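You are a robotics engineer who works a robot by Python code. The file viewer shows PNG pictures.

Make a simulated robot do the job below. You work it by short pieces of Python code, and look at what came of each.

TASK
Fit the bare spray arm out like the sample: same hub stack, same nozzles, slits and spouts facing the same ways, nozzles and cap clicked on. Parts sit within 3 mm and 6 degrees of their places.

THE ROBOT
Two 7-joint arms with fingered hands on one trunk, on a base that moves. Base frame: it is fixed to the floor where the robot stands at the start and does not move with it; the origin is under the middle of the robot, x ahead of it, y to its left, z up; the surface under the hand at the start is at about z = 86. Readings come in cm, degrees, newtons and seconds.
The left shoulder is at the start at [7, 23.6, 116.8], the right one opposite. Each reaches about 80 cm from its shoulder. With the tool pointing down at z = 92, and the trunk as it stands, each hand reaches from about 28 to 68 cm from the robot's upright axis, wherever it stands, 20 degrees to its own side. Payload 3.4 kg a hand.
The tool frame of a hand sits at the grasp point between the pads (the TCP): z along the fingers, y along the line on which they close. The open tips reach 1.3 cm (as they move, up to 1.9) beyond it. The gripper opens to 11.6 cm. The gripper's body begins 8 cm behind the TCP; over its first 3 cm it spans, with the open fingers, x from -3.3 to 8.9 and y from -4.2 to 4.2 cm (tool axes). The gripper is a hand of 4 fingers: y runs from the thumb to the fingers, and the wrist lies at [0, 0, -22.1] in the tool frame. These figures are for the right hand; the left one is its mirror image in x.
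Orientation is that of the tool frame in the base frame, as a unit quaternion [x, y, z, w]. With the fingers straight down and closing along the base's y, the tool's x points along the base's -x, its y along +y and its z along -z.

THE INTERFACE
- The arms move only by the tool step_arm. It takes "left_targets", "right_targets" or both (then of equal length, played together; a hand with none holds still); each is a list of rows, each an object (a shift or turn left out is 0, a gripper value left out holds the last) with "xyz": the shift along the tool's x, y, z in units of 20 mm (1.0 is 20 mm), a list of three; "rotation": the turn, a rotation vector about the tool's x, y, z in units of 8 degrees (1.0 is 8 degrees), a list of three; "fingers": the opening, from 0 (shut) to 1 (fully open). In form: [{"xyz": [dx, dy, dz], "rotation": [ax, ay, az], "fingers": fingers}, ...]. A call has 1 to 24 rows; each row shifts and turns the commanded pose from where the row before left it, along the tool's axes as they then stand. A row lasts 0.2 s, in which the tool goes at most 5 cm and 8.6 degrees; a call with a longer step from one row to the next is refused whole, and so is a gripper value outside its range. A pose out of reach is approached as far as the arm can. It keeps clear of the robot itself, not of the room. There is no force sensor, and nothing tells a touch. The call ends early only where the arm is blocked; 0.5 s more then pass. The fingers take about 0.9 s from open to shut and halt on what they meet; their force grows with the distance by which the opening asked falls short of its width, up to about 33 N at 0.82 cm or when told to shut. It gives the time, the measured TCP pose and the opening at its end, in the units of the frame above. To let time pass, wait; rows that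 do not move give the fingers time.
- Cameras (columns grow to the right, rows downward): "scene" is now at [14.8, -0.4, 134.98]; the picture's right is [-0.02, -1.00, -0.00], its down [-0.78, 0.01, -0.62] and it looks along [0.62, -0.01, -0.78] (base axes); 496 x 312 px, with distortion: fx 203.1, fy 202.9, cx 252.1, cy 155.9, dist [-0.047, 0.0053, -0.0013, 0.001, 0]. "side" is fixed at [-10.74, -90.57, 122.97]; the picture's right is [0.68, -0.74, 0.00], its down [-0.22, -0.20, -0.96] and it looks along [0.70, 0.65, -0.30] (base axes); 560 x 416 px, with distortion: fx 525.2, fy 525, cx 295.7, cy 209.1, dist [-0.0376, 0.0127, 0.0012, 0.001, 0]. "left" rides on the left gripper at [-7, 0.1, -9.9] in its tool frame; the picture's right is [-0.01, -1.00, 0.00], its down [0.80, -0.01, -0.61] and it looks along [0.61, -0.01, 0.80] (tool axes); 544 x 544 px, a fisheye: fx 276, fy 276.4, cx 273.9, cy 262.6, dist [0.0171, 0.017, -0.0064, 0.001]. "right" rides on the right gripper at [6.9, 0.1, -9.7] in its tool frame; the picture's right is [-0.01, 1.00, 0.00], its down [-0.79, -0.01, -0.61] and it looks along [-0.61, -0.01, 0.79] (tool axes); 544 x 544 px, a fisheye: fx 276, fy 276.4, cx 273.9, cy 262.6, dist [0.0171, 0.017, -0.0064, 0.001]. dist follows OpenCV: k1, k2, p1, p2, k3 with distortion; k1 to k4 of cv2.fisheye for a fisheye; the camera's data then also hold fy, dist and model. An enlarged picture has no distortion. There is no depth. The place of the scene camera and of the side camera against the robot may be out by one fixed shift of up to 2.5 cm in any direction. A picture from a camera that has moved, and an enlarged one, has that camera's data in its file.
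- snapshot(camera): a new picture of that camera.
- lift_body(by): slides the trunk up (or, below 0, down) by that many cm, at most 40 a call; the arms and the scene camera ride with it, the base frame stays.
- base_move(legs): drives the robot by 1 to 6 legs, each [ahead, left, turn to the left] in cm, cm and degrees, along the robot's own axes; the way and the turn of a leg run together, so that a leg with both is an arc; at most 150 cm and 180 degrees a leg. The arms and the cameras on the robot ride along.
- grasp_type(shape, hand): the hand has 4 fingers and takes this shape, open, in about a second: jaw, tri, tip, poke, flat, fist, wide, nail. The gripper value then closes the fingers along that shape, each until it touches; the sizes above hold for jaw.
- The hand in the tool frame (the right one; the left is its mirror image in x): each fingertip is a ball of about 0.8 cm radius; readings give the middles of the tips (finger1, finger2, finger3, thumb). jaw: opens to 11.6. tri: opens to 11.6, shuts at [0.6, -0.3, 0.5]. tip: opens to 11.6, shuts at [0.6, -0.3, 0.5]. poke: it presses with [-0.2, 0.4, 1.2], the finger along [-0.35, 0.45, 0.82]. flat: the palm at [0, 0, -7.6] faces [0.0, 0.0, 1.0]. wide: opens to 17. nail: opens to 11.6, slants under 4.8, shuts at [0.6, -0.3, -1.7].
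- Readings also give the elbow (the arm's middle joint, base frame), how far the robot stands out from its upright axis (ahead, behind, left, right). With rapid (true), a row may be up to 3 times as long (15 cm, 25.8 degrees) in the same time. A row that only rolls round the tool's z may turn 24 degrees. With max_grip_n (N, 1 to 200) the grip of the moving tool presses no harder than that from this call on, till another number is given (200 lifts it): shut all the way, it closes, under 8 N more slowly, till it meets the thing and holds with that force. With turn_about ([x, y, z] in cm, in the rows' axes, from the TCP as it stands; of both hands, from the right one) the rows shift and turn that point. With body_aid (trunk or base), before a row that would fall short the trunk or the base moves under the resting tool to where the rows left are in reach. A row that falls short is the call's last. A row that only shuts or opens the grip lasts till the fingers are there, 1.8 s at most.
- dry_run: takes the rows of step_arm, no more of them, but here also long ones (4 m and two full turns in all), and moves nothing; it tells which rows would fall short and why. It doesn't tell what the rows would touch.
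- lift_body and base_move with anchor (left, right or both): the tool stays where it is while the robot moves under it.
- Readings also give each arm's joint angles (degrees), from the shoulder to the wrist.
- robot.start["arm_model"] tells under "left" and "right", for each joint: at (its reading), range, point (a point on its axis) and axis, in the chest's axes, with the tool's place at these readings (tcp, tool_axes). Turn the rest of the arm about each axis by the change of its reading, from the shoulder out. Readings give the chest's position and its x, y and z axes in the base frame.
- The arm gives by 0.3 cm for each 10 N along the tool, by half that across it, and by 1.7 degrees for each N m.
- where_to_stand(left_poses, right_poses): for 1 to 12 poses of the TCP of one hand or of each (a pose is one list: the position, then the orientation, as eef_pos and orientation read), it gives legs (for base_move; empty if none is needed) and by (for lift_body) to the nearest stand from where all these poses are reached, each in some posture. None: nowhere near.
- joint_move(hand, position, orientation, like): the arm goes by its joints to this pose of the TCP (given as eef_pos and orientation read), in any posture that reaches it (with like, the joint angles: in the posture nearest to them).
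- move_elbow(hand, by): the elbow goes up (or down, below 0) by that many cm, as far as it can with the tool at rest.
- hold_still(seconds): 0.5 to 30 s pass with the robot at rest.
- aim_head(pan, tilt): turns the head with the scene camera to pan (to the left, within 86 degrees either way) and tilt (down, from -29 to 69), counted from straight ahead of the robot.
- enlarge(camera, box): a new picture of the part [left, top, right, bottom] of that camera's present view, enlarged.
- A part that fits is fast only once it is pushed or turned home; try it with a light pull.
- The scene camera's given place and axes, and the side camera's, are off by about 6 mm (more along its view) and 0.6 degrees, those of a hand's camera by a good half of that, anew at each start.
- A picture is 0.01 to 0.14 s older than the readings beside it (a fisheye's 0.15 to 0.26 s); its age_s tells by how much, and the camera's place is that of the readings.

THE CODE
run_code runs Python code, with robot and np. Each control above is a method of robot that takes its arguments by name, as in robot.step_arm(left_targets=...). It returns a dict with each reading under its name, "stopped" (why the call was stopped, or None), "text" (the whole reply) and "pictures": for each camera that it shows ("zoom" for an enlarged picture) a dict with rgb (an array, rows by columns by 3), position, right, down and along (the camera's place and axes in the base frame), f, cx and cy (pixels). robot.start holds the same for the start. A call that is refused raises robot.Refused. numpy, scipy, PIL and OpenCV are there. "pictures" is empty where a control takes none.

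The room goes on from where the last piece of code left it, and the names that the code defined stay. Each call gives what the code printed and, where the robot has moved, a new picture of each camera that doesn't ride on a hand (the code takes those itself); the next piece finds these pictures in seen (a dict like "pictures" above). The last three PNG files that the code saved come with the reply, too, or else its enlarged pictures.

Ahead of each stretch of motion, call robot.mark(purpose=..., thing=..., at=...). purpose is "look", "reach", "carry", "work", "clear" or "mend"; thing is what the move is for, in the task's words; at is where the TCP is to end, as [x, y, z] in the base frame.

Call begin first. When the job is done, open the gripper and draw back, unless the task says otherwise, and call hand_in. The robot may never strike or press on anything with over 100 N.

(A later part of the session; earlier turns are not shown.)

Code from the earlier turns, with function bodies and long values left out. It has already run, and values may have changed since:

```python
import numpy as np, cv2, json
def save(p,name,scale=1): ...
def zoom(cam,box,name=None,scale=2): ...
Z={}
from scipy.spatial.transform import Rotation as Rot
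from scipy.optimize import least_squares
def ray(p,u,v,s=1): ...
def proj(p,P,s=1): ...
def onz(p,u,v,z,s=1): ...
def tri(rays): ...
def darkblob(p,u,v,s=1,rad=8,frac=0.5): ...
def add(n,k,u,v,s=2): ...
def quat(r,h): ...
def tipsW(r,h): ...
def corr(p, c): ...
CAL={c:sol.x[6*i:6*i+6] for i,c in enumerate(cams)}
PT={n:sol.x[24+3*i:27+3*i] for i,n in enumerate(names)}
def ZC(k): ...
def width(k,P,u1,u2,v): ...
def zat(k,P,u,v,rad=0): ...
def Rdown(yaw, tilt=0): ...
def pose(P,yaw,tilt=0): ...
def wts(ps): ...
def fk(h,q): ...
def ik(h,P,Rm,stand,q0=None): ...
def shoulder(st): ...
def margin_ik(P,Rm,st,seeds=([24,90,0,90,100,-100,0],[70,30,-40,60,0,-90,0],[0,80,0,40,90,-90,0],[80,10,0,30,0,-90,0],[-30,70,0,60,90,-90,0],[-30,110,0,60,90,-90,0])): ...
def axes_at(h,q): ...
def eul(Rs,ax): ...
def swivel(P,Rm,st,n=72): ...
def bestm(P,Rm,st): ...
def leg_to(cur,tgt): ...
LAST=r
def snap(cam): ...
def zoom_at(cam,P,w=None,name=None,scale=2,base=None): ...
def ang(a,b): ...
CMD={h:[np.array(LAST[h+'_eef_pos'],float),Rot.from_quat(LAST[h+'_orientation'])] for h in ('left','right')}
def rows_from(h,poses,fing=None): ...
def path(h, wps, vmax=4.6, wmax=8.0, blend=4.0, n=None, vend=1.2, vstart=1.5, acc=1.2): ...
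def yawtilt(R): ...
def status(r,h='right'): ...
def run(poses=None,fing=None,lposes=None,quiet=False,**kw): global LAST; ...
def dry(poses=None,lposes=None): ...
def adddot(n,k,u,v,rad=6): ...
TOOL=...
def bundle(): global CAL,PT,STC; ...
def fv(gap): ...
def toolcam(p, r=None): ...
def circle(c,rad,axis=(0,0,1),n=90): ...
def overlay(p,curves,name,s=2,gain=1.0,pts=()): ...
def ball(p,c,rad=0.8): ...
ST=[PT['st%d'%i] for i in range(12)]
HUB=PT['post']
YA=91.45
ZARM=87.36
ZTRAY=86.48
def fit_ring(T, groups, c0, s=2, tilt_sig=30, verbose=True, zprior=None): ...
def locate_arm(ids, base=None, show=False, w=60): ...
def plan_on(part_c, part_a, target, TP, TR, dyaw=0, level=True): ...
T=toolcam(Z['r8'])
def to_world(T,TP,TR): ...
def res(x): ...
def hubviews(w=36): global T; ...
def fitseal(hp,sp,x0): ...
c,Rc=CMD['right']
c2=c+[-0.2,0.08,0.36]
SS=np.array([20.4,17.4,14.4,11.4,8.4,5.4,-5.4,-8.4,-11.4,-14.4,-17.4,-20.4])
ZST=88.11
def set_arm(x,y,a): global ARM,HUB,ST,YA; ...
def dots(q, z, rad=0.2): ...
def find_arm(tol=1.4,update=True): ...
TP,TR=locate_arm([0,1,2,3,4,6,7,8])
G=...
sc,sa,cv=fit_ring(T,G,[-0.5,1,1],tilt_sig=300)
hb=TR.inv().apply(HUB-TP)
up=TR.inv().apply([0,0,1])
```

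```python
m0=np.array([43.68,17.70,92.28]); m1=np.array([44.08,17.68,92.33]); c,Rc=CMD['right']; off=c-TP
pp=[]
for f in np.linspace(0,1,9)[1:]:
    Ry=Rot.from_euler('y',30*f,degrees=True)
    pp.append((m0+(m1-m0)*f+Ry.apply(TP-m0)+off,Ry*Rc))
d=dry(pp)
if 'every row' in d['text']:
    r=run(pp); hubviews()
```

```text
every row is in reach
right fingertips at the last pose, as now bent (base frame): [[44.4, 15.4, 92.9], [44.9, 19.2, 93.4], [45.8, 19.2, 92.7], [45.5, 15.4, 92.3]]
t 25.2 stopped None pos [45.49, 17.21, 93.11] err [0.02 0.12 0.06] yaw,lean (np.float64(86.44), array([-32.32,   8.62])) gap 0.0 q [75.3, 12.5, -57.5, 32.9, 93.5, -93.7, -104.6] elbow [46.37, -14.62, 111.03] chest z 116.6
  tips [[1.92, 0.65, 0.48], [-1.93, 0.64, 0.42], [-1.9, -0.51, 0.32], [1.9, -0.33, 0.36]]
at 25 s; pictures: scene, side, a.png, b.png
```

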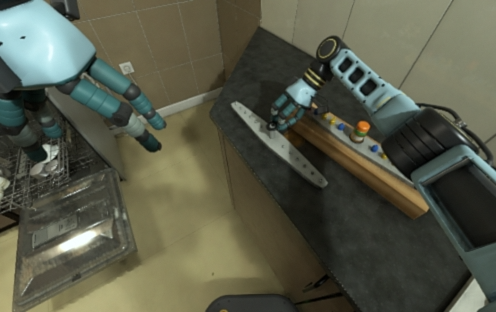

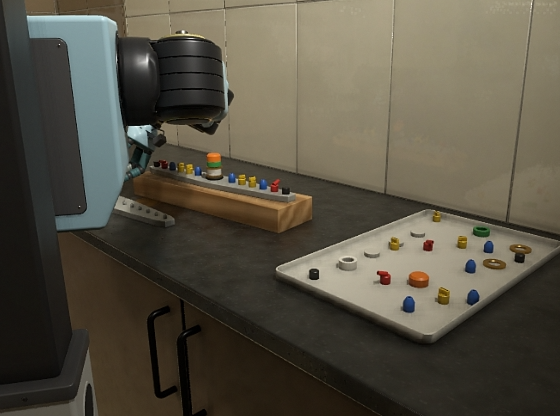

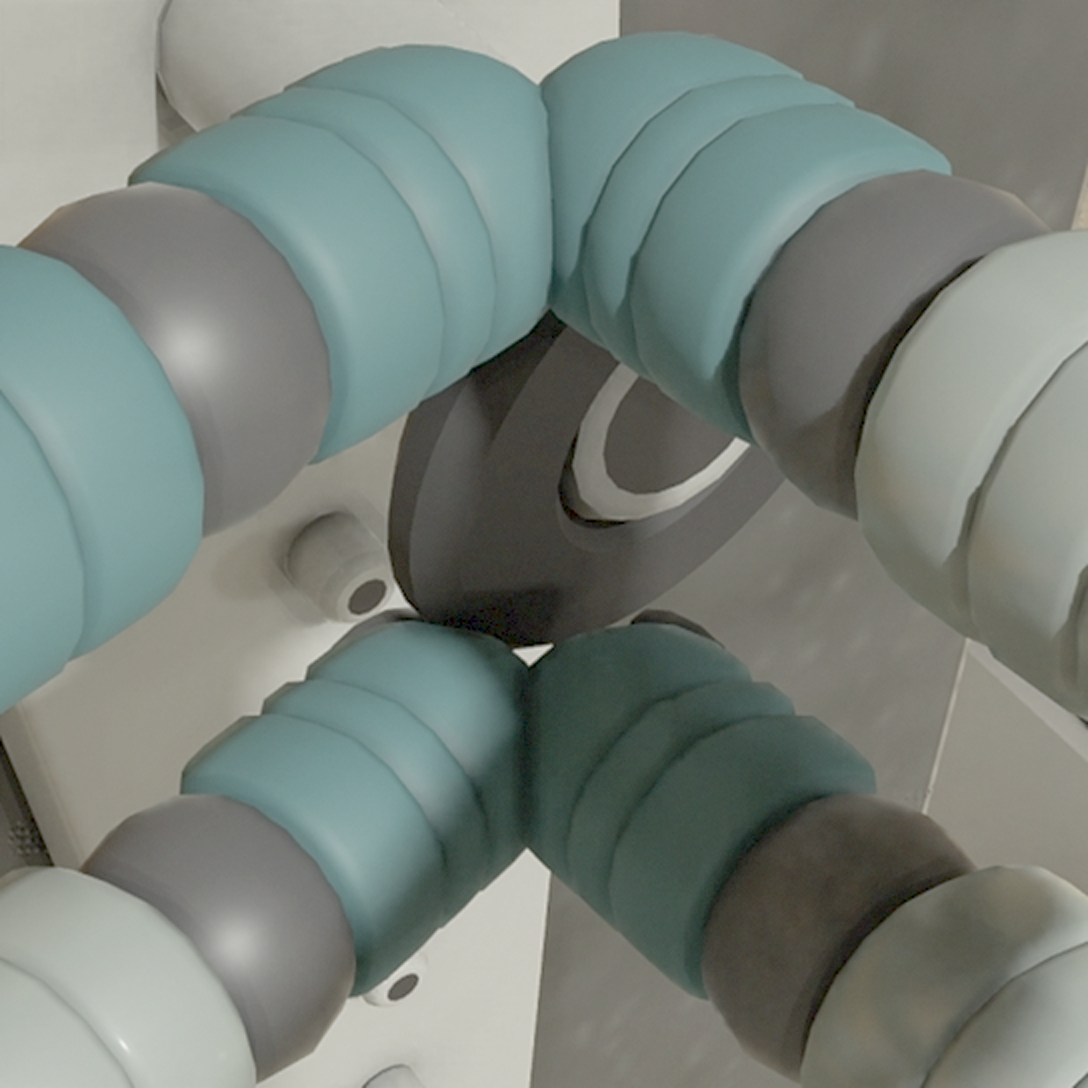

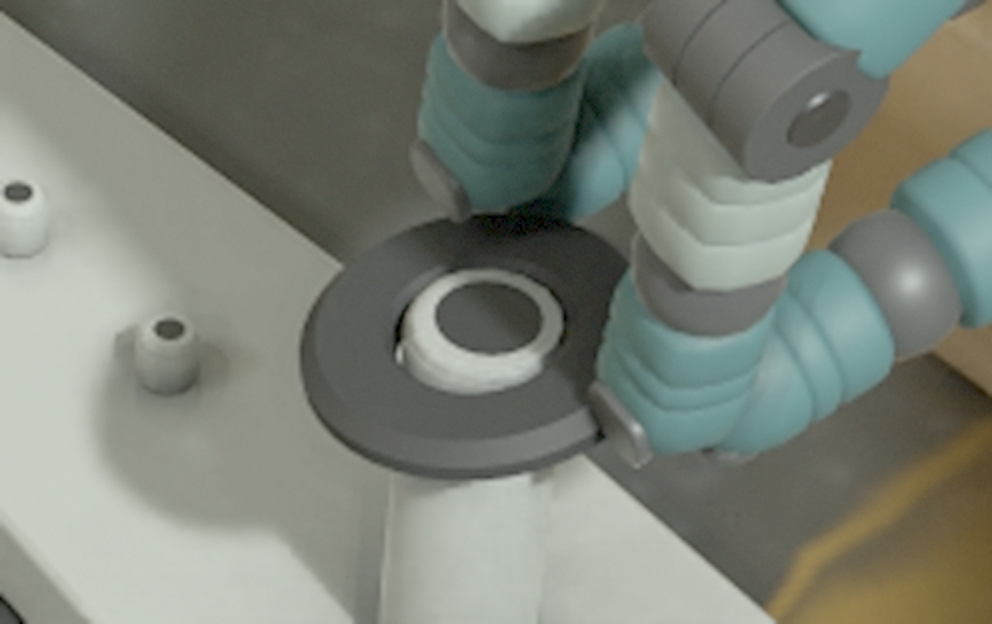

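```python
robot.mark(purpose='clear',thing='black seal',at=[45.5,16.5,96.5])
c,Rc=CMD['right']
r=run([(c+[0.03,0,0.05],Rc),(c+[0.08,0,0.2],Rc)]+[(c+[0.1,-0.15*k,0.2+0.8*k],Rot.from_euler('y',-4.0*k,degrees=True)*Rc) for k in (1,2,3,4)],[fv(1.2),fv(2.4),fv(3),fv(3),fv(3),fv(3)])
Z['h2']=zoom_at('scene',HUB+[0,0,-3],w=50); overlay(Z['h2'],[],'a.png',gain=1.6)
save(snap('right'),'b.png',2)
find_arm();
```

```text
t 27.7 stopped None pos [45.7, 16.67, 96.46] err [0.13 0.18 0.01] yaw,lean (np.float64(88.73), array([-18.18,   8.58])) gap 2.99 q [77.1, 19.7, -61.8, 56.5, 85.0, -93.4, -89.6] elbow [48.96, -16.64, 112.17] chest z 116.6
  tips [[1.88, 2.46, 0.52], [-1.86, 2.24, 0.46], [-1.94, -2.3, 0.5], [1.86, -2.3, 0.5]]
arm [43.874 17.66   2.049] from stubs [0, 1, 2, 3, 4, 5, 6, 7, 8, 9, 10, 11] median res 0.016
at 28 s; pictures: scene, side, a.png, b.png
```

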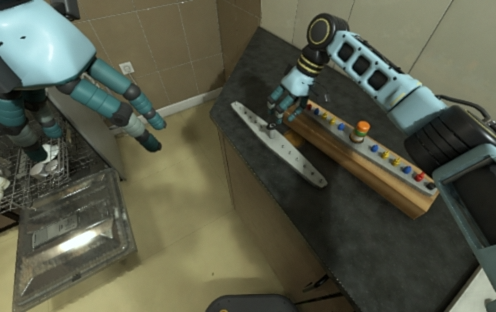

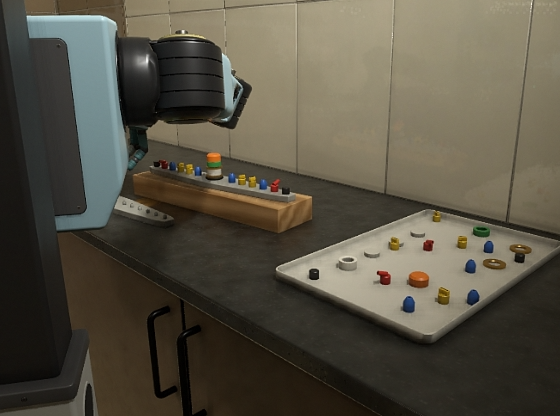

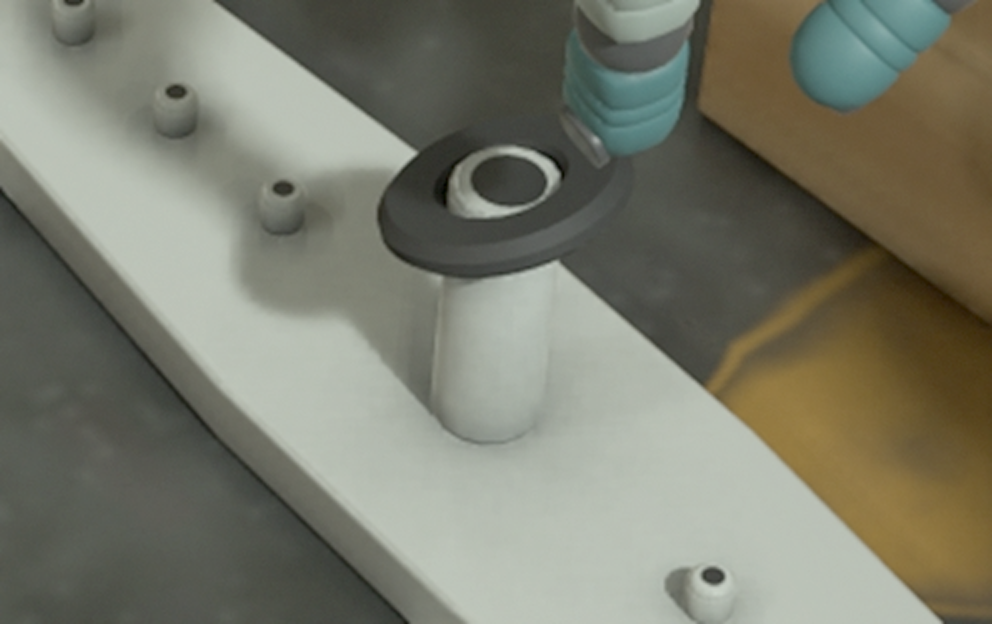

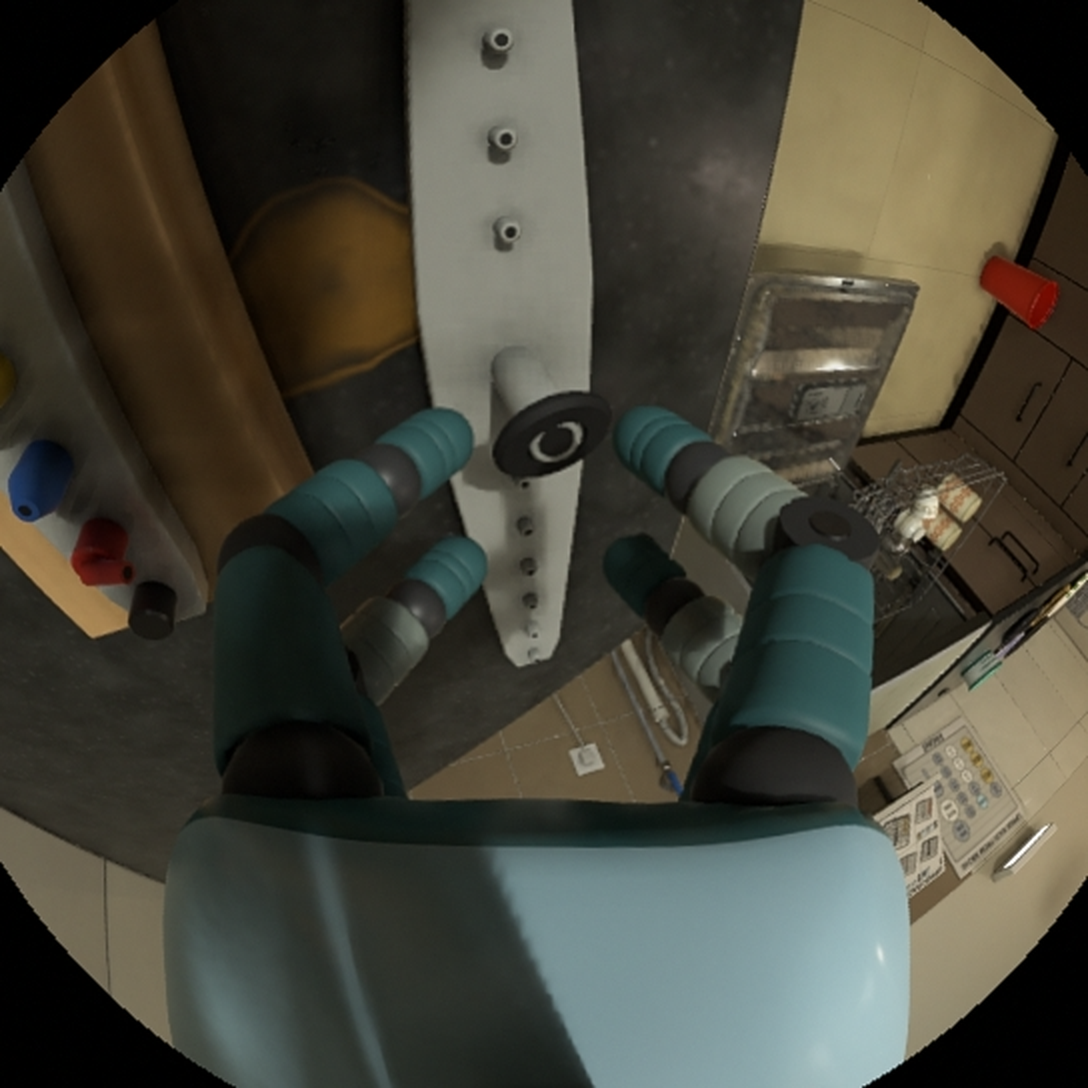

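```python
Z['r8']=zoom('right',[232,175,322,265]); T=toolcam(Z['r8']); overlay(T,[],'a.png',gain=2.2)
TP,TR=locate_arm([0,1,2,3,4,6,7,8])
```

```text
stubs [(0, np.float64(3.51), np.float32(0.23)), (1, np.float64(0.9), np.float32(0.21)), (2, np.float64(0.96), np.float32(0.22)), (3, np.float64(0.95), np.float32(0.23)), (4, np.float64(0.9), np.float32(0.26)), (6, np.float64(0.94), np.float32(0.25)), (7, np.float64(0.85), np.float32(0.45)), (8, np.float64(0.57), np.float32(0.45))] used [1, 2, 3, 4, 6, 7, 8] dpose [ 0.088 -0.022 -0.199  0.025 -0.37   0.009] res [-0.    -0.015 -0.001 -0.     0.001  0.008  0.001  0.013 -0.    -0.002 -0.005 -0.045  0.004  0.005]
at 28 s; pictures: a.png
```

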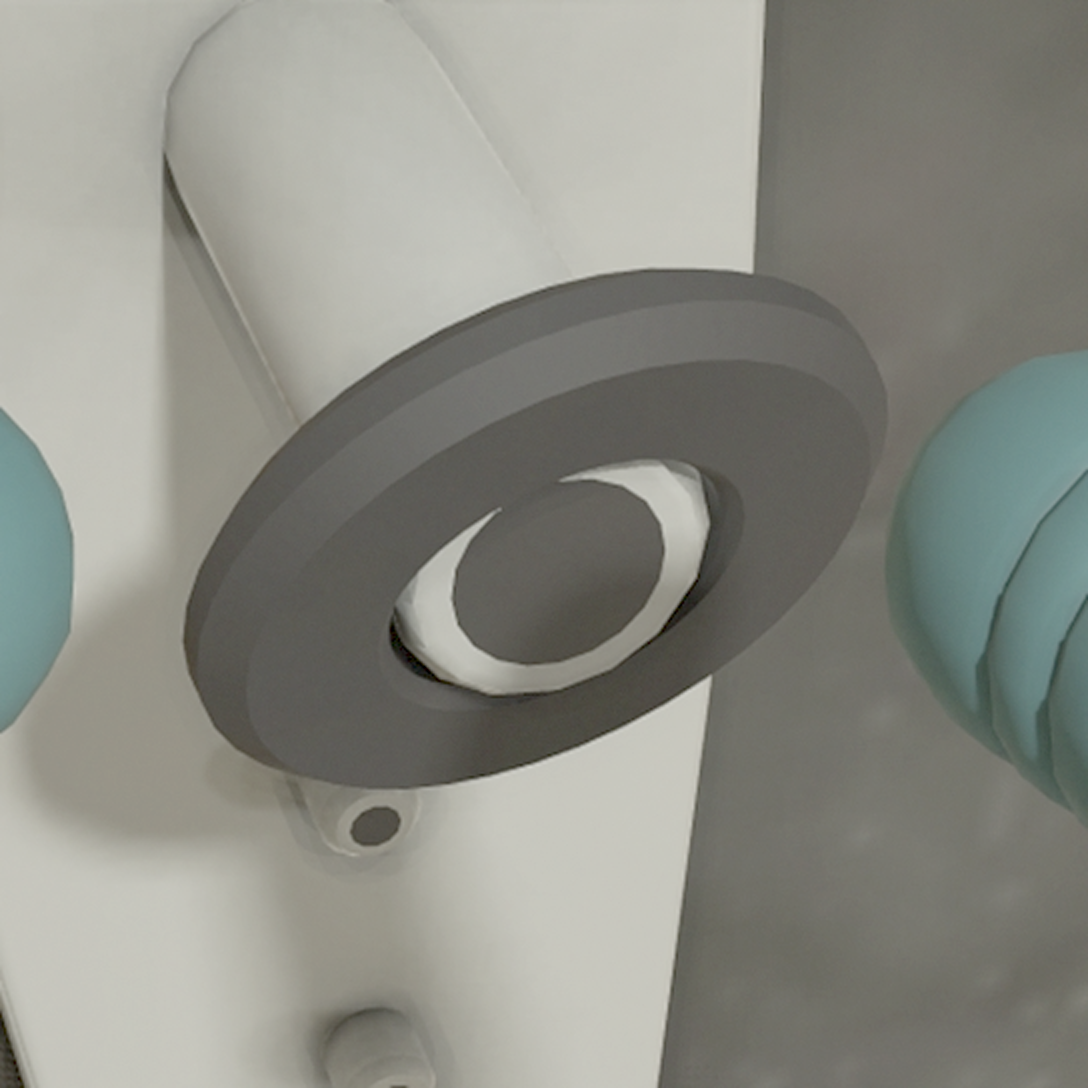

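```python
G=[(1.8,0,0.01,0.001,[(246,690),(275,610),(350,527),(470,440),(600,378),(730,360),(820,380),(868,450),(830,560),(740,655),(600,738),(430,787),(300,775)]),
   (2.0,0.2,0.01,0.02,[(197,670),(230,570),(330,455),(470,365),(620,308),(730,300),(830,335)]),(2.0,0.4,0.01,0.02,[(186,620),(230,505),(330,405),(480,313),(660,268),(780,280)])]
sc,sa,cv=fit_ring(T,G,[0,0,4],tilt_sig=300); overlay(T,cv,'a.png',gain=2.2)
aw=TR.apply(sa); print('seal mid',TP+TR.apply(sc+0.3*sa),'axis',aw,'tilt',np.degrees(np.arccos(-aw[2])),'high side at',np.degrees(np.arctan2(aw[1],aw[0])),'hub',HUB,'TP-CMD',TP-CMD['right'][0])
```

```text
top centre [-0.583  0.556  4.821] tilt [ 29.181 -25.649] d [ 0.009 -0.    -0.002  0.031 -0.009  0.065] rms 1.7857018512034155
seal mid [43.778 17.869 91.734] axis [ 0.101 -0.308 -0.946] tilt 18.891360507325096 high side at -71.87766731439861 hub [43.874 17.66  92.3  ] TP-CMD [ 0.216  0.162 -0.187]
at 28 s; pictures: a.png
```

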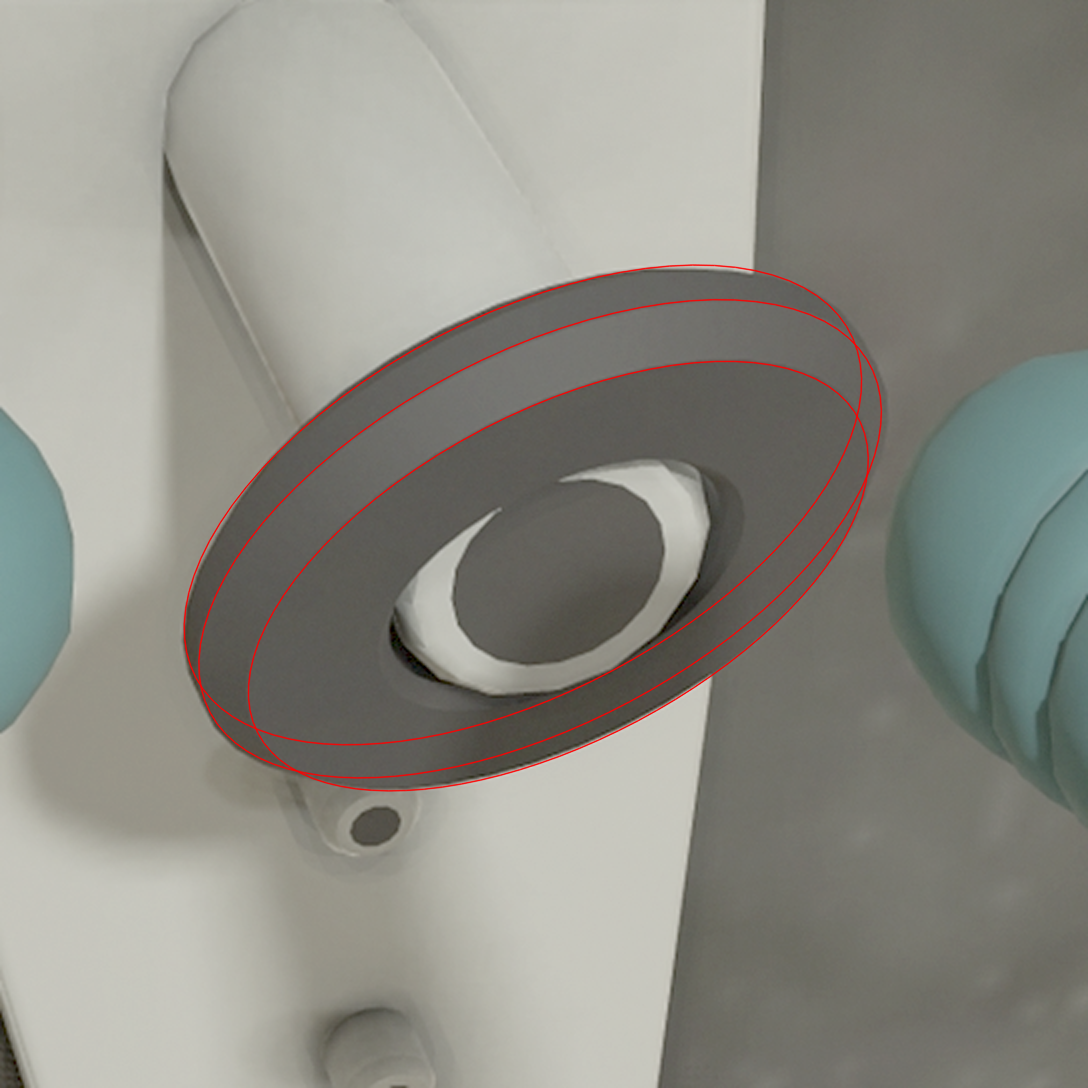

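```python
robot.mark(purpose='mend',thing='black seal, pushed down the hub post',at=[43.9,17.7,89.2])
OFF=np.array([0.2,0.12,-0.05])
h=np.array([HUB[0],HUB[1],0])-OFF
pp=path('right',[(h+[0,0,95.2],Rdown(100))],vmax=1,wmax=6)
n=len(pp); pp+=[(h+[0,0,z],Rdown(100)) for z in (94.7,94.2,93.8,93.4,93.0)]
r=run(pp,[fv(1.5)]+[0.0]*(len(pp)-1),max_grip_n=10)
def hubviews(w=50,dz=-3):
    global T
    Z['r8']=zoom('right',[205,165,345,305]); T=toolcam(Z['r8']); overlay(T,[],'a.png',gain=2.0)
    Z['h2']=zoom_at('scene',HUB+[0,0,dz],w=w); overlay(Z['h2'],[],'b.png',gain=1.7)
hubviews()
```

```text
t 30.9 stopped None pos [43.64, 17.89, 93.02] err [-0.03  0.35 -0.03] yaw,lean (np.float64(99.98), array([ 0.1 , -0.24])) gap 0.0 q [81.8, 8.4, -75.4, 50.7, 75.0, -95.2, -92.6] elbow [44.52, -12.7, 113.5] chest z 116.49
  tips [[1.94, 0.63, 0.51], [-1.92, 0.56, 0.56], [-1.89, -0.43, 0.48], [1.92, -0.34, 0.35]]
at 31 s; pictures: scene, side, a.png, b.png
```

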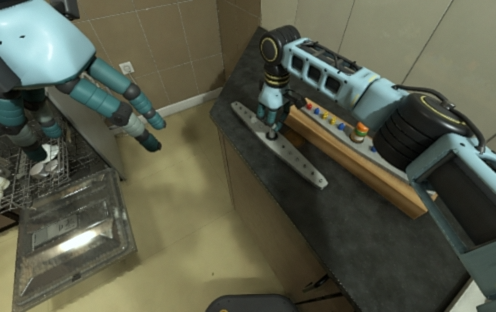

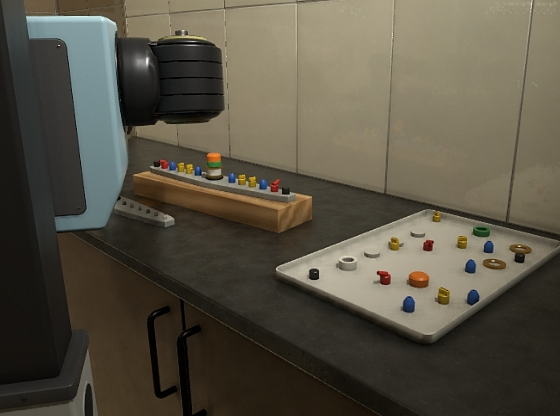

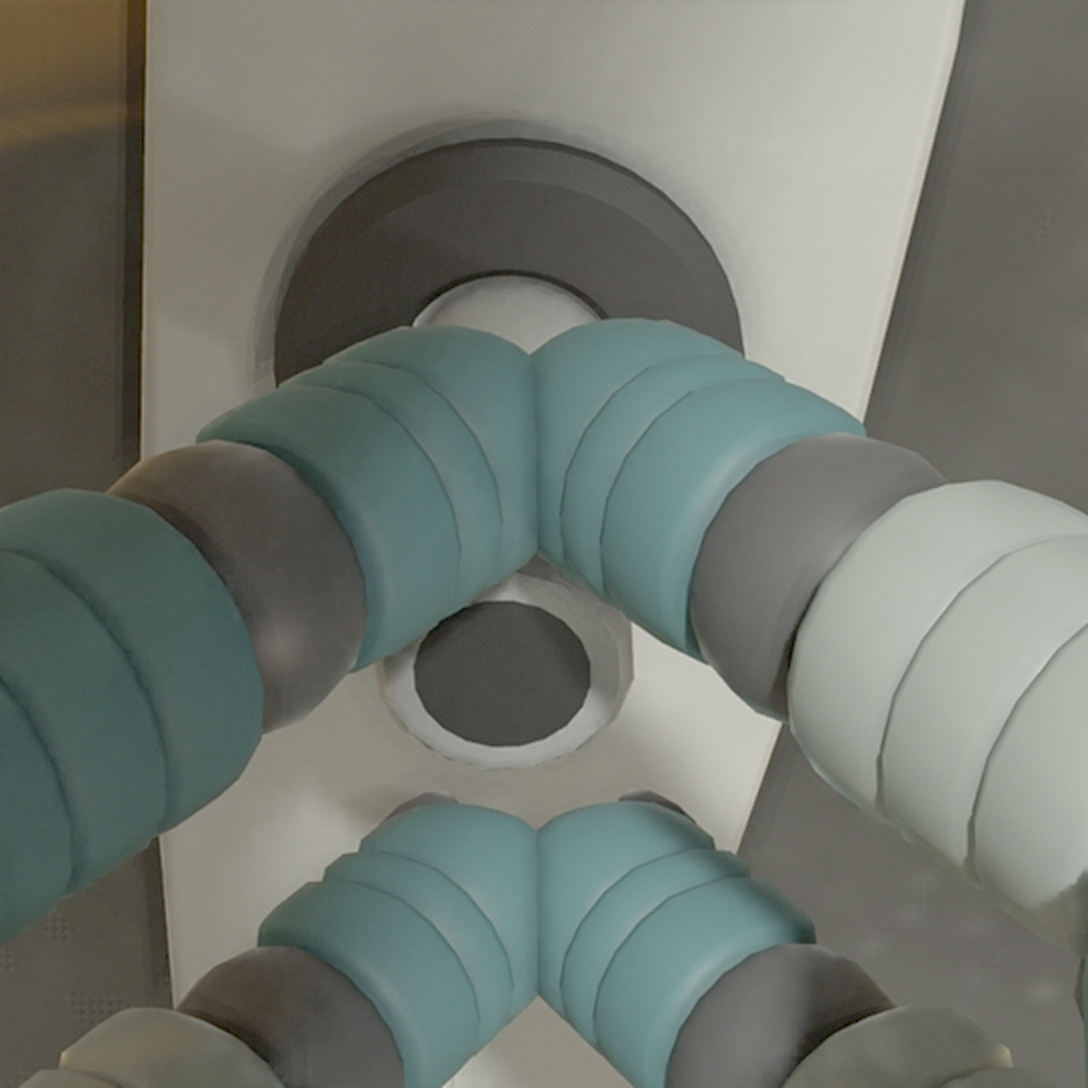

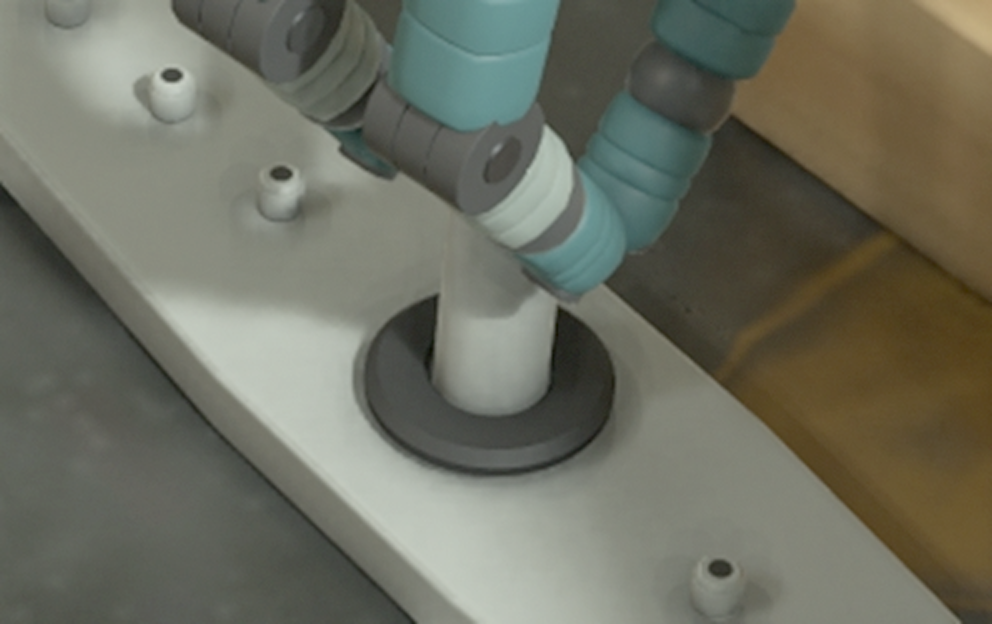

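```python
find_arm()
p=ZC('r1'); zs=88.49
AZ={'y1':ang(onz(p,213,390,zs,2),onz(p,259,394,zs,2)),'y2':ang(onz(p,776,697,zs,2),onz(p,815,703,zs,2)),'y3':ang(onz(p,545,879,zs,2),onz(p,573,867,zs,2)),'y4':ang(onz(p,822,1023,zs,2),onz(p,848,1033,zs,2))}
PT['r1c']=onz(ZC('r5'),443,508,87.68,2); PT['r2c']=tri([ray(ZC('r1'),661,755,2),ray(ZC('d4'),1020,636,2)])[0]
AZ['r1']=ang(PT['r1c'],PT['r1']); AZ['r2']=ang(PT['r2c'],PT['r2']); print(AZ,PT['r1c'],PT['r2c'],np.linalg.norm((PT['r1c']-PT['r1'])[:2]),np.linalg.norm((PT['r2c']-PT['r2'])[:2]))
print('rim',tri([ray(ZC('r1'),243,1025,2),ray(ZC('st2'),737,87,2)]),tri([ray(ZC('r1'),912,1040,2),ray(ZC('st2'),10,76,2)]))
RIM=[onz(ZC('r1'),u,v,87.95,2) for u,v in [(12,40),(230,990),(925,985),(1075,200),(300,1036),(850,1049)]]; print(RIM)
print('ped',onz(ZC('r4'),487,709,87.17,2),onz(ZC('r4'),484,947,87.17,2))
```

```text
arm [43.874 17.647  2.012] from stubs [0, 1, 2, 3, 4, 5, 6, 7, 8, 9, 10, 11] median res 0.018
{'y1': np.float64(83.16918912653635), 'y2': np.float64(77.0560739500004), 'y3': np.float64(122.25080663265355), 'y4': np.float64(56.443530087509004), 'r1': np.float64(157.51684240041362), 'r2': np.float64(-114.29469512187856)} [ 51.127 -51.188  87.68 ] [ 67.214 -49.168  87.776] 1.405125137061684 1.16855298310412
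rim (array([ 82.845, -66.594,  87.964]), [0.005467513194052458, 0.0054675131940805175]) (array([ 84.144, -39.267,  88.077]), [0.006382174909548149, 0.006382174909556434])
[array([ 41.343, -64.296,  87.95 ]), array([ 80.46, -66.66,  87.95]), array([ 80.508, -39.004,  87.95 ]), array([ 45.976, -37.813,  87.95 ]), array([ 83.691, -64.414,  87.95 ]), array([ 84.952, -41.765,  87.95 ])]
ped [ 65.734 -43.672  87.17 ] [ 72.705 -43.995  87.17 ]
at 31 s; pictures: 162_zoom.png, 163_zoom.png, 164_zoom.png
```

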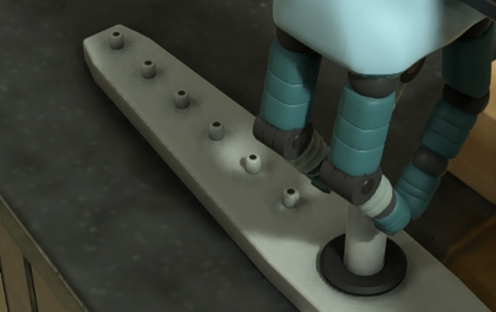

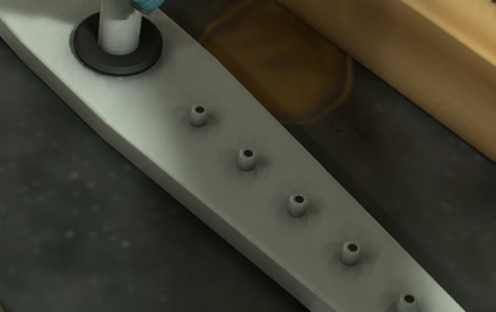

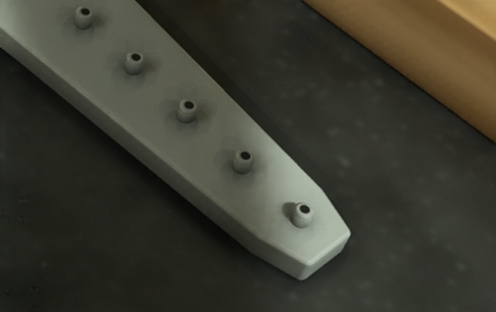

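```python
TRAY={n:PT[n][:2].copy() for n in ['k1','k2','b1','b2','b3','b4','y1','y2','y3','y4','cap','wh','gr','w1','w2']}
TRAY['r1']=PT['r1c'][:2].copy(); TRAY['r2']=PT['r2'][:2]-1.4*np.array([np.cos(np.radians(AZ['r2'])),np.sin(np.radians(AZ['r2']))])
MOUNT={}; STACK=[(2.0,0.6)]
def shape_of(n,xy,z0,az=0):
    k=n[0] if n not in('cap','wh','gr') else n
    cyl=lambda r,a,b,xy=xy:('c',np.array(xy),r,z0+a,z0+b,n)
    u=np.array([np.cos(np.radians(az)),np.sin(np.radians(az))])
    if k=='k': return [cyl(.8,0,1.25)]
    if k=='b': return [cyl(.8,0,1.15),cyl(.6,0,1.55),cyl(.4,0,1.93)]
    if k=='y': return [cyl(.8,0,1.2)]+[cyl(.3,0,2.02,xy+t*u) for t in(-.48,0,.48)]
    if k=='r': return [cyl(.8,0,1.2)]+[cyl(.33,1.0+.4*t,1.7+.37*t,xy+t*u) for t in(0,.4,.8,1.2)]
    if k=='w': return [cyl(1.8,0,.4)]
    return [cyl(1.52,0,dict(cap=1.45,wh=1.4,gr=1.2)[k])]
def rimpts():
    a=np.radians(-3.3); ex=np.array([np.cos(a),np.sin(a)]); ey=np.array([-np.sin(a),np.cos(a)]); o=np.array([83.3,-66.7])
    W_=27.6; L_=42.8; pts=[o-ex*t for t in np.arange(0,L_,.25)]+[o+ey*W_-ex*t for t in np.arange(0,L_,.25)]+[o+ey*t for t in np.arange(0,W_,.25)]+[o-ex*L_+ey*t for t in np.arange(0,W_,.25)]
    return [('c',p,0.25,86,88.0,'rim') for p in pts]
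RIMO=rimpts()
def obstacles(skip=None):
    O=list(RIMO)+[('c',np.array(p),1.36,86,87.17,'ped') for p in [(59.02,-42.88),(65.73,-43.67),(72.7,-44.0)]]
    for n,xy in TRAY.items():
        if n!=skip: O+=shape_of(n,xy,ZTRAY,AZ.get(n,0))
    for i in range(12):
        if i in MOUNT: O+=shape_of(MOUNT[i],ST[i][:2],ZARM,YA-90+(180 if i==1 else 0))
        elif i!=skip: O.append(('c',ST[i][:2],0.38,86,ZST,'st%d'%i))
    O.append(('c',HUB[:2],0.9,86,92.3,'post')); z=ZARM
    for rr,hh in STACK: O.append(('c',HUB[:2],rr,z,z+hh,'stack')); z+=hh
    return O
def fingerballs(x,yt):
    sl=np.radians(np.interp(yt,[0.8,1.7,3.8,6.6],[43,38,22,0])); B=[]
    for sg in(1,-1):
        for t,rr in [(0,.8),(.4,.8),(.8,.8),(1.3,.8),(2,.82),(2.7,.92),(3.4,.92),(4.2,.95),(5.1,1.2)]:
            B.append([x,sg*(yt+t*np.sin(sl)),0.4-t*np.cos(sl),rr])
        for dx in(-.25,.25):
            for t in(-.42,.2): B.append([x+dx,sg*(yt+t*np.sin(sl)+0.75*np.cos(sl)),0.4-t*np.cos(sl)+0.75*np.sin(sl),.15])
    return np.array(B)
def clearance(G,R,yt_open,yt_hold,O,pair=1.9,idle=0.75):
    B=np.concatenate([fingerballs(pair,y) for y in(yt_open,yt_hold)]+[fingerballs(-pair,y) for y in np.linspace(yt_open,idle,4)])
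    P=np.array(G)+R.apply(B[:,:3]-[pair,0,0.4])
    O=[o for o in O if np.linalg.norm(o[1]-np.array(G)[:2])<12]
    C=np.array([o[1] for o in O]); r_=np.array([o[2] for o in O]); z1=np.array([o[4] for o in O])
    dh=np.linalg.norm(P[:,None,:2]-C[None],axis=2)-r_; dz=P[:,2:3]-z1
    d=np.where((dh<0)&(dz<0),np.maximum(dh,dz),np.hypot(np.maximum(dh,0),np.maximum(dz,0)))-B[:,3:4]
    i=np.unravel_index(d.argmin(),d.shape); return round(float(d.min()),2),O[i[1]][5]
for n in ['k2','r2','b4','b3','y3','y4']:
    O=obstacles(n); print(n)
    for tilt in(10,20): print('  ',tilt,[(y,*clearance([*TRAY[n],ZTRAY+1.03],Rdown(y,tilt),1.95,1.56,O)) for y in range(-90,91,15)])
```

```text
k2
   10 [(-90, -0.54, 'rim'), (-75, -0.63, 'rim'), (-60, -0.59, 'rim'), (-45, -0.63, 'rim'), (-30, -0.63, 'rim'), (-15, -0.49, 'rim'), (0, -0.27, 'rim'), (15, -0.18, 'rim'), (30, -0.02, 'rim'), (45, 0.13, 'b4'), (60, 0.03, 'b4'), (75, 0.34, 'b4'), (90, 0.36, 'b4')]
   20 [(-90, -0.11, 'rim'), (-75, -0.2, 'rim'), (-60, 0.0, 'rim'), (-45, -0.2, 'rim'), (-30, -0.18, 'rim'), (-15, -0.19, 'rim'), (0, -0.29, 'rim'), (15, -0.25, 'rim'), (30, -0.12, 'rim'), (45, 0.19, 'rim'), (60, 0.35, 'b4'), (75, 0.51, 'w1'), (90, 0.73, 'b4')]
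r2
   10 [(-90, 1.18, 'y3'), (-75, 0.75, 'y3'), (-60, 0.86, 'y3'), (-45, 1.24, 'y3'), (-30, 1.26, 'y3'), (-15, 0.89, 'y3'), (0, 0.73, 'y3'), (15, 1.07, 'y3'), (30, 0.99, 'y2'), (45, 1.01, 'y2'), (60, 0.25, 'ped'), (75, 0.04, 'ped'), (90, 0.09, 'ped')]
   20 [(-90, 1.58, 'y3'), (-75, 1.04, 'y3'), (-60, 1.05, 'y3'), (-45, 1.43, 'y3'), (-30, 1.47, 'y3'), (-15, 1.11, 'y3'), (0, 0.99, 'y3'), (15, 1.16, 'y2'), (30, 0.83, 'y2'), (45, 1.08, 'y2'), (60, 0.74, 'ped'), (75, 0.67, 'ped'), (90, 0.5, 'y2')]
b4
   10 [(-90, 0.32, 'k2'), (-75, 0.0, 'k2'), (-60, 0.06, 'k2'), (-45, 0.38, 'w2'), (-30, 0.38, 'w2'), (-15, 0.31, 'w2'), (0, 0.12, 'y3'), (15, 0.13, 'y3'), (30, 0.69, 'y3'), (45, 0.63, 'y3'), (60, -0.29, 'y3'), (75, -0.94, 'y3'), (90, -0.84, 'y3')]
   20 [(-90, 0.67, 'k2'), (-75, 0.39, 'k2'), (-60, 0.39, 'k2'), (-45, 1.03, 'k2'), (-30, 0.99, 'w2'), (-15, 0.4, 'y3'), (0, -0.02, 'y3'), (15, 0.21, 'y3'), (30, 0.86, 'y3'), (45, 0.74, 'y3'), (60, -0.06, 'y3'), (75, -0.49, 'y3'), (90, -0.47, 'y3')]
b3
   10 [(-90, 0.86, 'w1'), (-75, 0.4, 'w1'), (-60, 0.31, 'w1'), (-45, 0.29, 'w1'), (-30, 0.29, 'w1'), (-15, 0.29, 'w1'), (0, 0.29, 'w1'), (15, 0.3, 'w1'), (30, 0.33, 'w1'), (45, 0.96, 'w1'), (60, 0.73, 'w1'), (75, 0.69, 'w1'), (90, 0.88, 'w1')]
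   20 [(-90, 0.86, 'w1'), (-75, 0.99, 'w1'), (-60, 0.94, 'w1'), (-45, 0.92, 'w1'), (-30, 0.92, 'w1'), (-15, 0.92, 'w1'), (0, 0.92, 'w1'), (15, 0.93, 'w1'), (30, 0.96, 'w1'), (45, 0.96, 'w1'), (60, 0.75, 'w1'), (75, 0.69, 'w1'), (90, 0.91, 'w1')]
y3
   10 [(-90, -0.66, 'b4'), (-75, -0.33, 'b4'), (-60, -0.66, 'b4'), (-45, -0.82, 'b4'), (-30, -0.14, 'b4'), (-15, 0.82, 'b4'), (0, 0.8, 'b4'), (15, 0.4, 'b4'), (30, 0.51, 'b4'), (45, 1.06, 'b4'), (60, 1.65, 'b4'), (75, 2.16, 'r2'), (90, 1.52, 'r2')]
   20 [(-90, -0.24, 'b4'), (-75, 0.08, 'b4'), (-60, -0.25, 'b4'), (-45, -0.39, 'b4'), (-30, 0.07, 'b4'), (-15, 1.0, 'b4'), (0, 0.85, 'b4'), (15, 0.42, 'b4'), (30, 0.35, 'b4'), (45, 0.73, 'b4'), (60, 1.45, 'b4'), (75, 2.11, 'b4'), (90, 1.83, 'r2')]
y4
   10 [(-90, -0.97, 'rim'), (-75, -0.88, 'rim'), (-60, -0.65, 'rim'), (-45, -0.63, 'rim'), (-30, -0.63, 'rim'), (-15, -0.0, 'rim'), (0, -0.01, 'rim'), (15, -0.28, 'rim'), (30, -0.63, 'rim'), (45, -0.63, 'rim'), (60, -0.76, 'rim'), (75, -0.94, 'rim'), (90, -0.94, 'rim')]
   20 [(-90, -0.98, 'rim'), (-75, -0.84, 'rim'), (-60, -0.66, 'rim'), (-45, -0.27, 'rim'), (-30, -0.18, 'rim'), (-15, -0.06, 'rim'), (0, -0.03, 'rim'), (15, 0.07, 'rim'), (30, -0.19, 'rim'), (45, -0.48, 'rim'), (60, -0.74, 'rim'), (75, -0.96, 'rim'), (90, -0.96, 'rim')]
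at 31 s; pictures: none, as the robot has not moved
```

```python
for (u,v),x in [((537,450),1.9),((538,900),-1.9)]:
    o,d=ray(T,u,v,2); print(o+d*(0.4-o[2])/d[2])
overlay(T,[(ball(T,[x,y,0.42],0.76),(0,255,0)) for x in(1.9,-1.9) for y in(.76,-.66)],'a.png',gain=2)
GT=np.array([1.9,0.05,0.42])
def tcp_for(G,R,g=None): return np.array(G,float)-R.apply(GT if g is None else g)
c,Rc=CMD['right']
for yaw,tilt in [(75,12),(65,15),(55,20),(48,20)]:
    R=Rdown(yaw,tilt); G=np.array([*TRAY['k2'],ZTRAY+1.03])
    pp=path('right',[(c+[0,0,4],Rc),([47,0,98],Rdown(85,5)),([57,-28,98],Rdown(70,10)),(tcp_for(G+[-1,1.5,6],R),R),(tcp_for(G,R),R)])
    print(yaw,tilt,clearance(G,R,1.95,1.56,obstacles('k2'))); dry(pp)
```

```text
[2.073 0.208 0.4  ]
[-1.539  0.187  0.4  ]
75 12 (0.43, 'b4')
right hand would fall short: row 22 (row 22: joint 7 at its end (1 is at the shoulder); short by 1.0 cm and 0.0 degrees; another posture of the arm reaches the last pose; with body_aid the robot looks for a place from which the rows are in reach)
right fingertips at the last pose, as now bent (base frame): [[72.5, -62.6, 87.5], [73.5, -59.0, 88.3], [74.4, -59.3, 88.3], [73.5, -62.9, 87.6]]
65 15 (0.29, 'b4')
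every row is in reach
right fingertips at the last pose, as now bent (base frame): [[72.5, -62.5, 87.5], [74.1, -59.2, 88.5], [75.0, -59.6, 88.5], [73.4, -63.0, 87.6]]
55 20 (0.2, 'b4')
every row is in reach
right fingertips at the last pose, as now bent (base frame): [[72.6, -62.4, 87.5], [74.7, -59.5, 88.9], [75.5, -60.1, 88.9], [73.4, -63.0, 87.6]]
48 20 (0.27, 'rim')
every row is in reach
right fingertips at the last pose, as now bent (base frame): [[72.6, -62.4, 87.5], [75.0, -59.7, 88.8], [75.7, -60.4, 88.8], [73.3, -63.1, 87.6]]
at 31 s; pictures: scene, side, a.png
```

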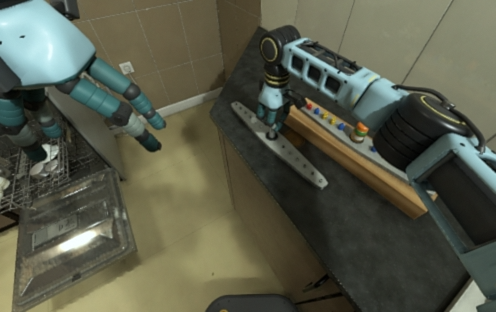

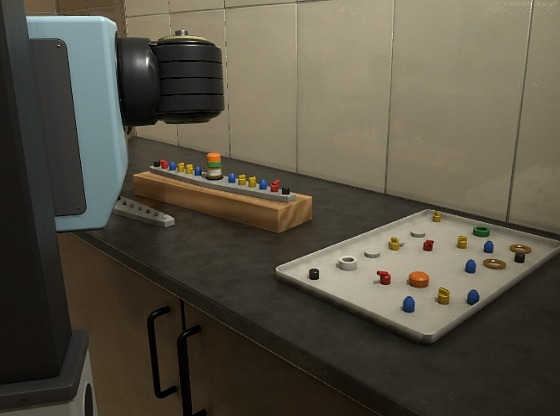

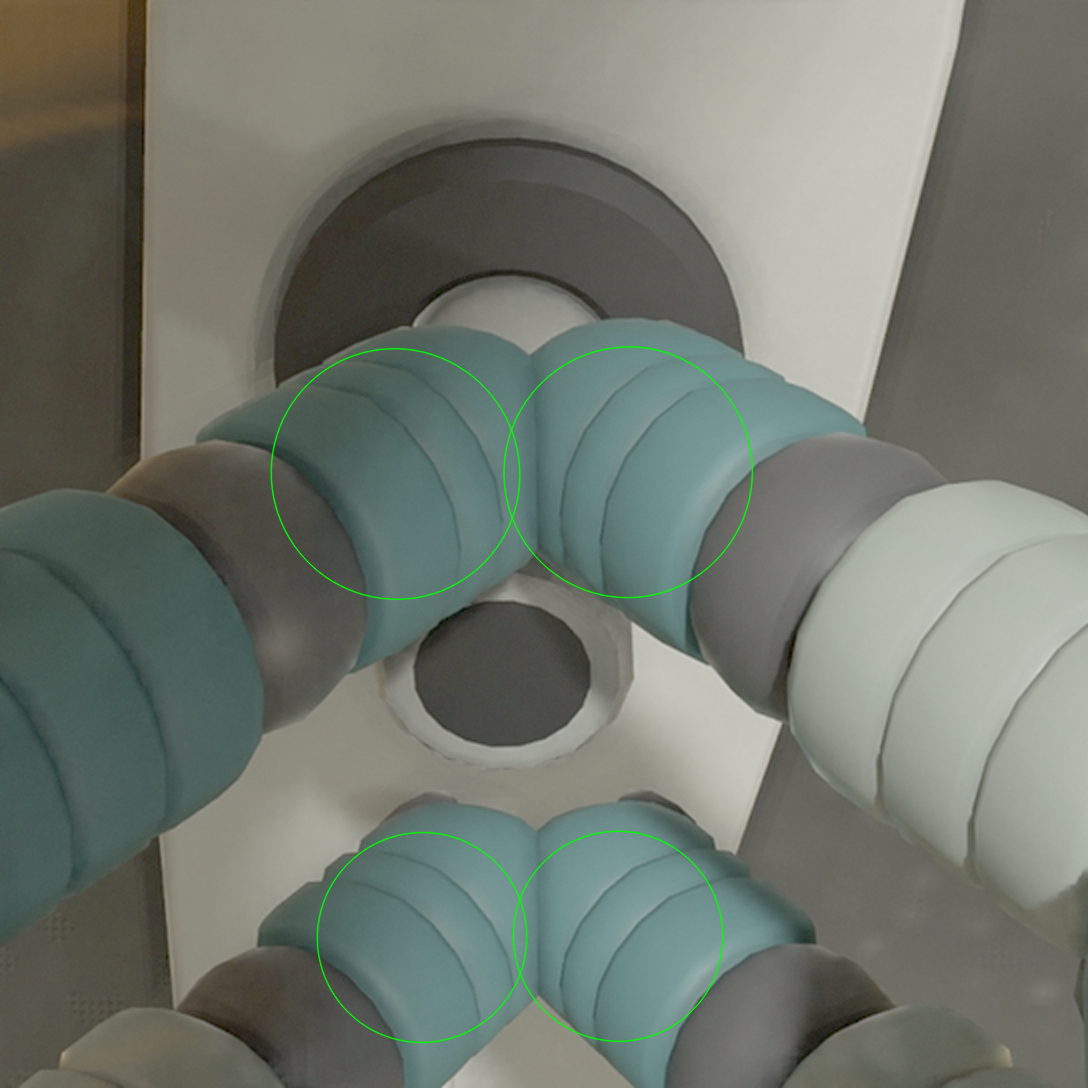

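```python
print(T['position'],T['along'],T['right'],T['f'],T['cx'],T['cy'])
for k,(p_,R_) in [('r1',TOOL[0]),('r4',TOOL[2])]:
    q=corr(Z[k],CAL['right']); print(R_.inv().apply(q['position']-p_),R_.inv().apply(q['along']),R_.inv().apply(q['right']))
r=robot.snapshot(camera='right'); print(r.keys()); print(r['text']); q=toolcam(r['pictures']['right']); print(q['position'],q['along'])
Z['d6']=zoom('side',[100,140,193,209],'a.png')
```

```text
[  7.951   0.248 -10.502] [-0.604 -0.005  0.797] [-0.008  1.    -0.   ] 1008.7 267.4 381.6
[  7.707   0.104 -10.585] [-0.601 -0.007  0.799] [-0.011  1.     0.   ]
[  7.749   0.168 -10.478] [-0.603 -0.005  0.797] [-0.009  1.    -0.001]
dict_keys(['stopped', 'text', 'taken', 'pictures'])
taken
[  7.951   0.248 -10.502] [-0.604 -0.005  0.797]
at 31 s; pictures: a.png
```

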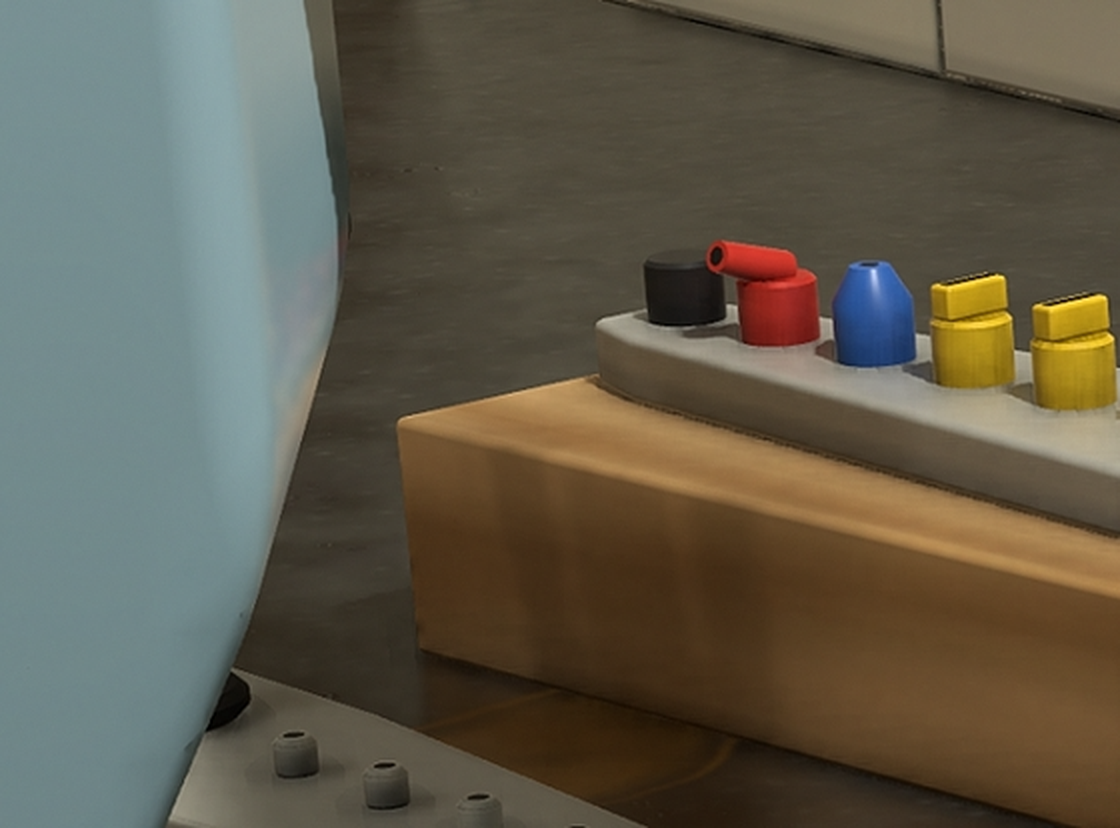

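```python
q=corr(Z['r4'],CAL['right']); p_,R_=TOOL[2]
HE={'position':R_.inv().apply(q['position']-p_),**{k:R_.inv().apply(q[k]) for k in('right','down','along')}}
def toolcam(p,r=None):
    q=dict(p); q.update(HE); return q
T=toolcam(Z['r8'])
for (u,v),x in [((537,450),1.9),((538,900),-1.9)]:
    o,d=ray(T,u,v,2); print(o+d*(0.42-o[2])/d[2])
overlay(T,[(ball(T,[x,y,0.42],0.76),(0,255,0)) for x in(1.9,-1.9) for y in(.74,-.54)],'a.png',gain=2)
def est_pose(p=None):
    # mean of the pose reading and the pose that the hand picture implies
    p=p or snap('right'); q=corr(p,CAL['right'])
    M=np.stack([q['right'],q['down'],q['along']],1)@np.stack([HE['right'],HE['down'],HE['along']],0)
    R=Rot.concatenate([Rot.from_matrix(M),quat(LAST,'right')]).mean()
    return (q['position']-R.apply(HE['position'])+np.array(LAST['right_eef_pos']))/2,R
print(est_pose()[0]-CMD['right'][0])
robot.mark(purpose='reach',thing='black nozzle',at=[73.3,-61.2,88.4])
c,Rc=CMD['right']; R=Rdown(63,15); G=np.array([*TRAY['k2'],ZTRAY+1.03])
pp=path('right',[(c+[0,0,4],Rc),([47,0,98],Rdown(85,5)),([57,-28,98],Rdown(70,10)),(tcp_for(G+[0,0,3.2],R)+[-2,3,3],R),(tcp_for(G+[0,0,3.2],R),R)],vstart=1.0)
print(len(pp)); r=run(pp,[fv(1.0),fv(2)]+[fv(2.4)]*(len(pp)-2))
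Z['p1']=zoom('right',[205,120,345,260],'b.png')
```

```text
[1.889 0.136 0.42 ]
[-1.715  0.113  0.42 ]
[-0.055  0.248 -0.015]
22
t 36.6 stopped None pos [73.89, -61.19, 91.76] err [0.05 0.22 0.15] yaw,lean (np.float64(63.14), array([ 6.82, 12.99])) gap 2.25 q [85.5, 124.5, -97.9, 60.4, 112.4, -76.5, -163.9] elbow [41.65, -59.36, 117.76] chest z 116.96
  tips [[1.94, 1.93, 0.45], [-1.9, 2.05, 0.55], [-1.89, -2.09, 0.44], [1.91, -2.02, 0.52]]
at 37 s; pictures: scene, side, a.png, b.png
```

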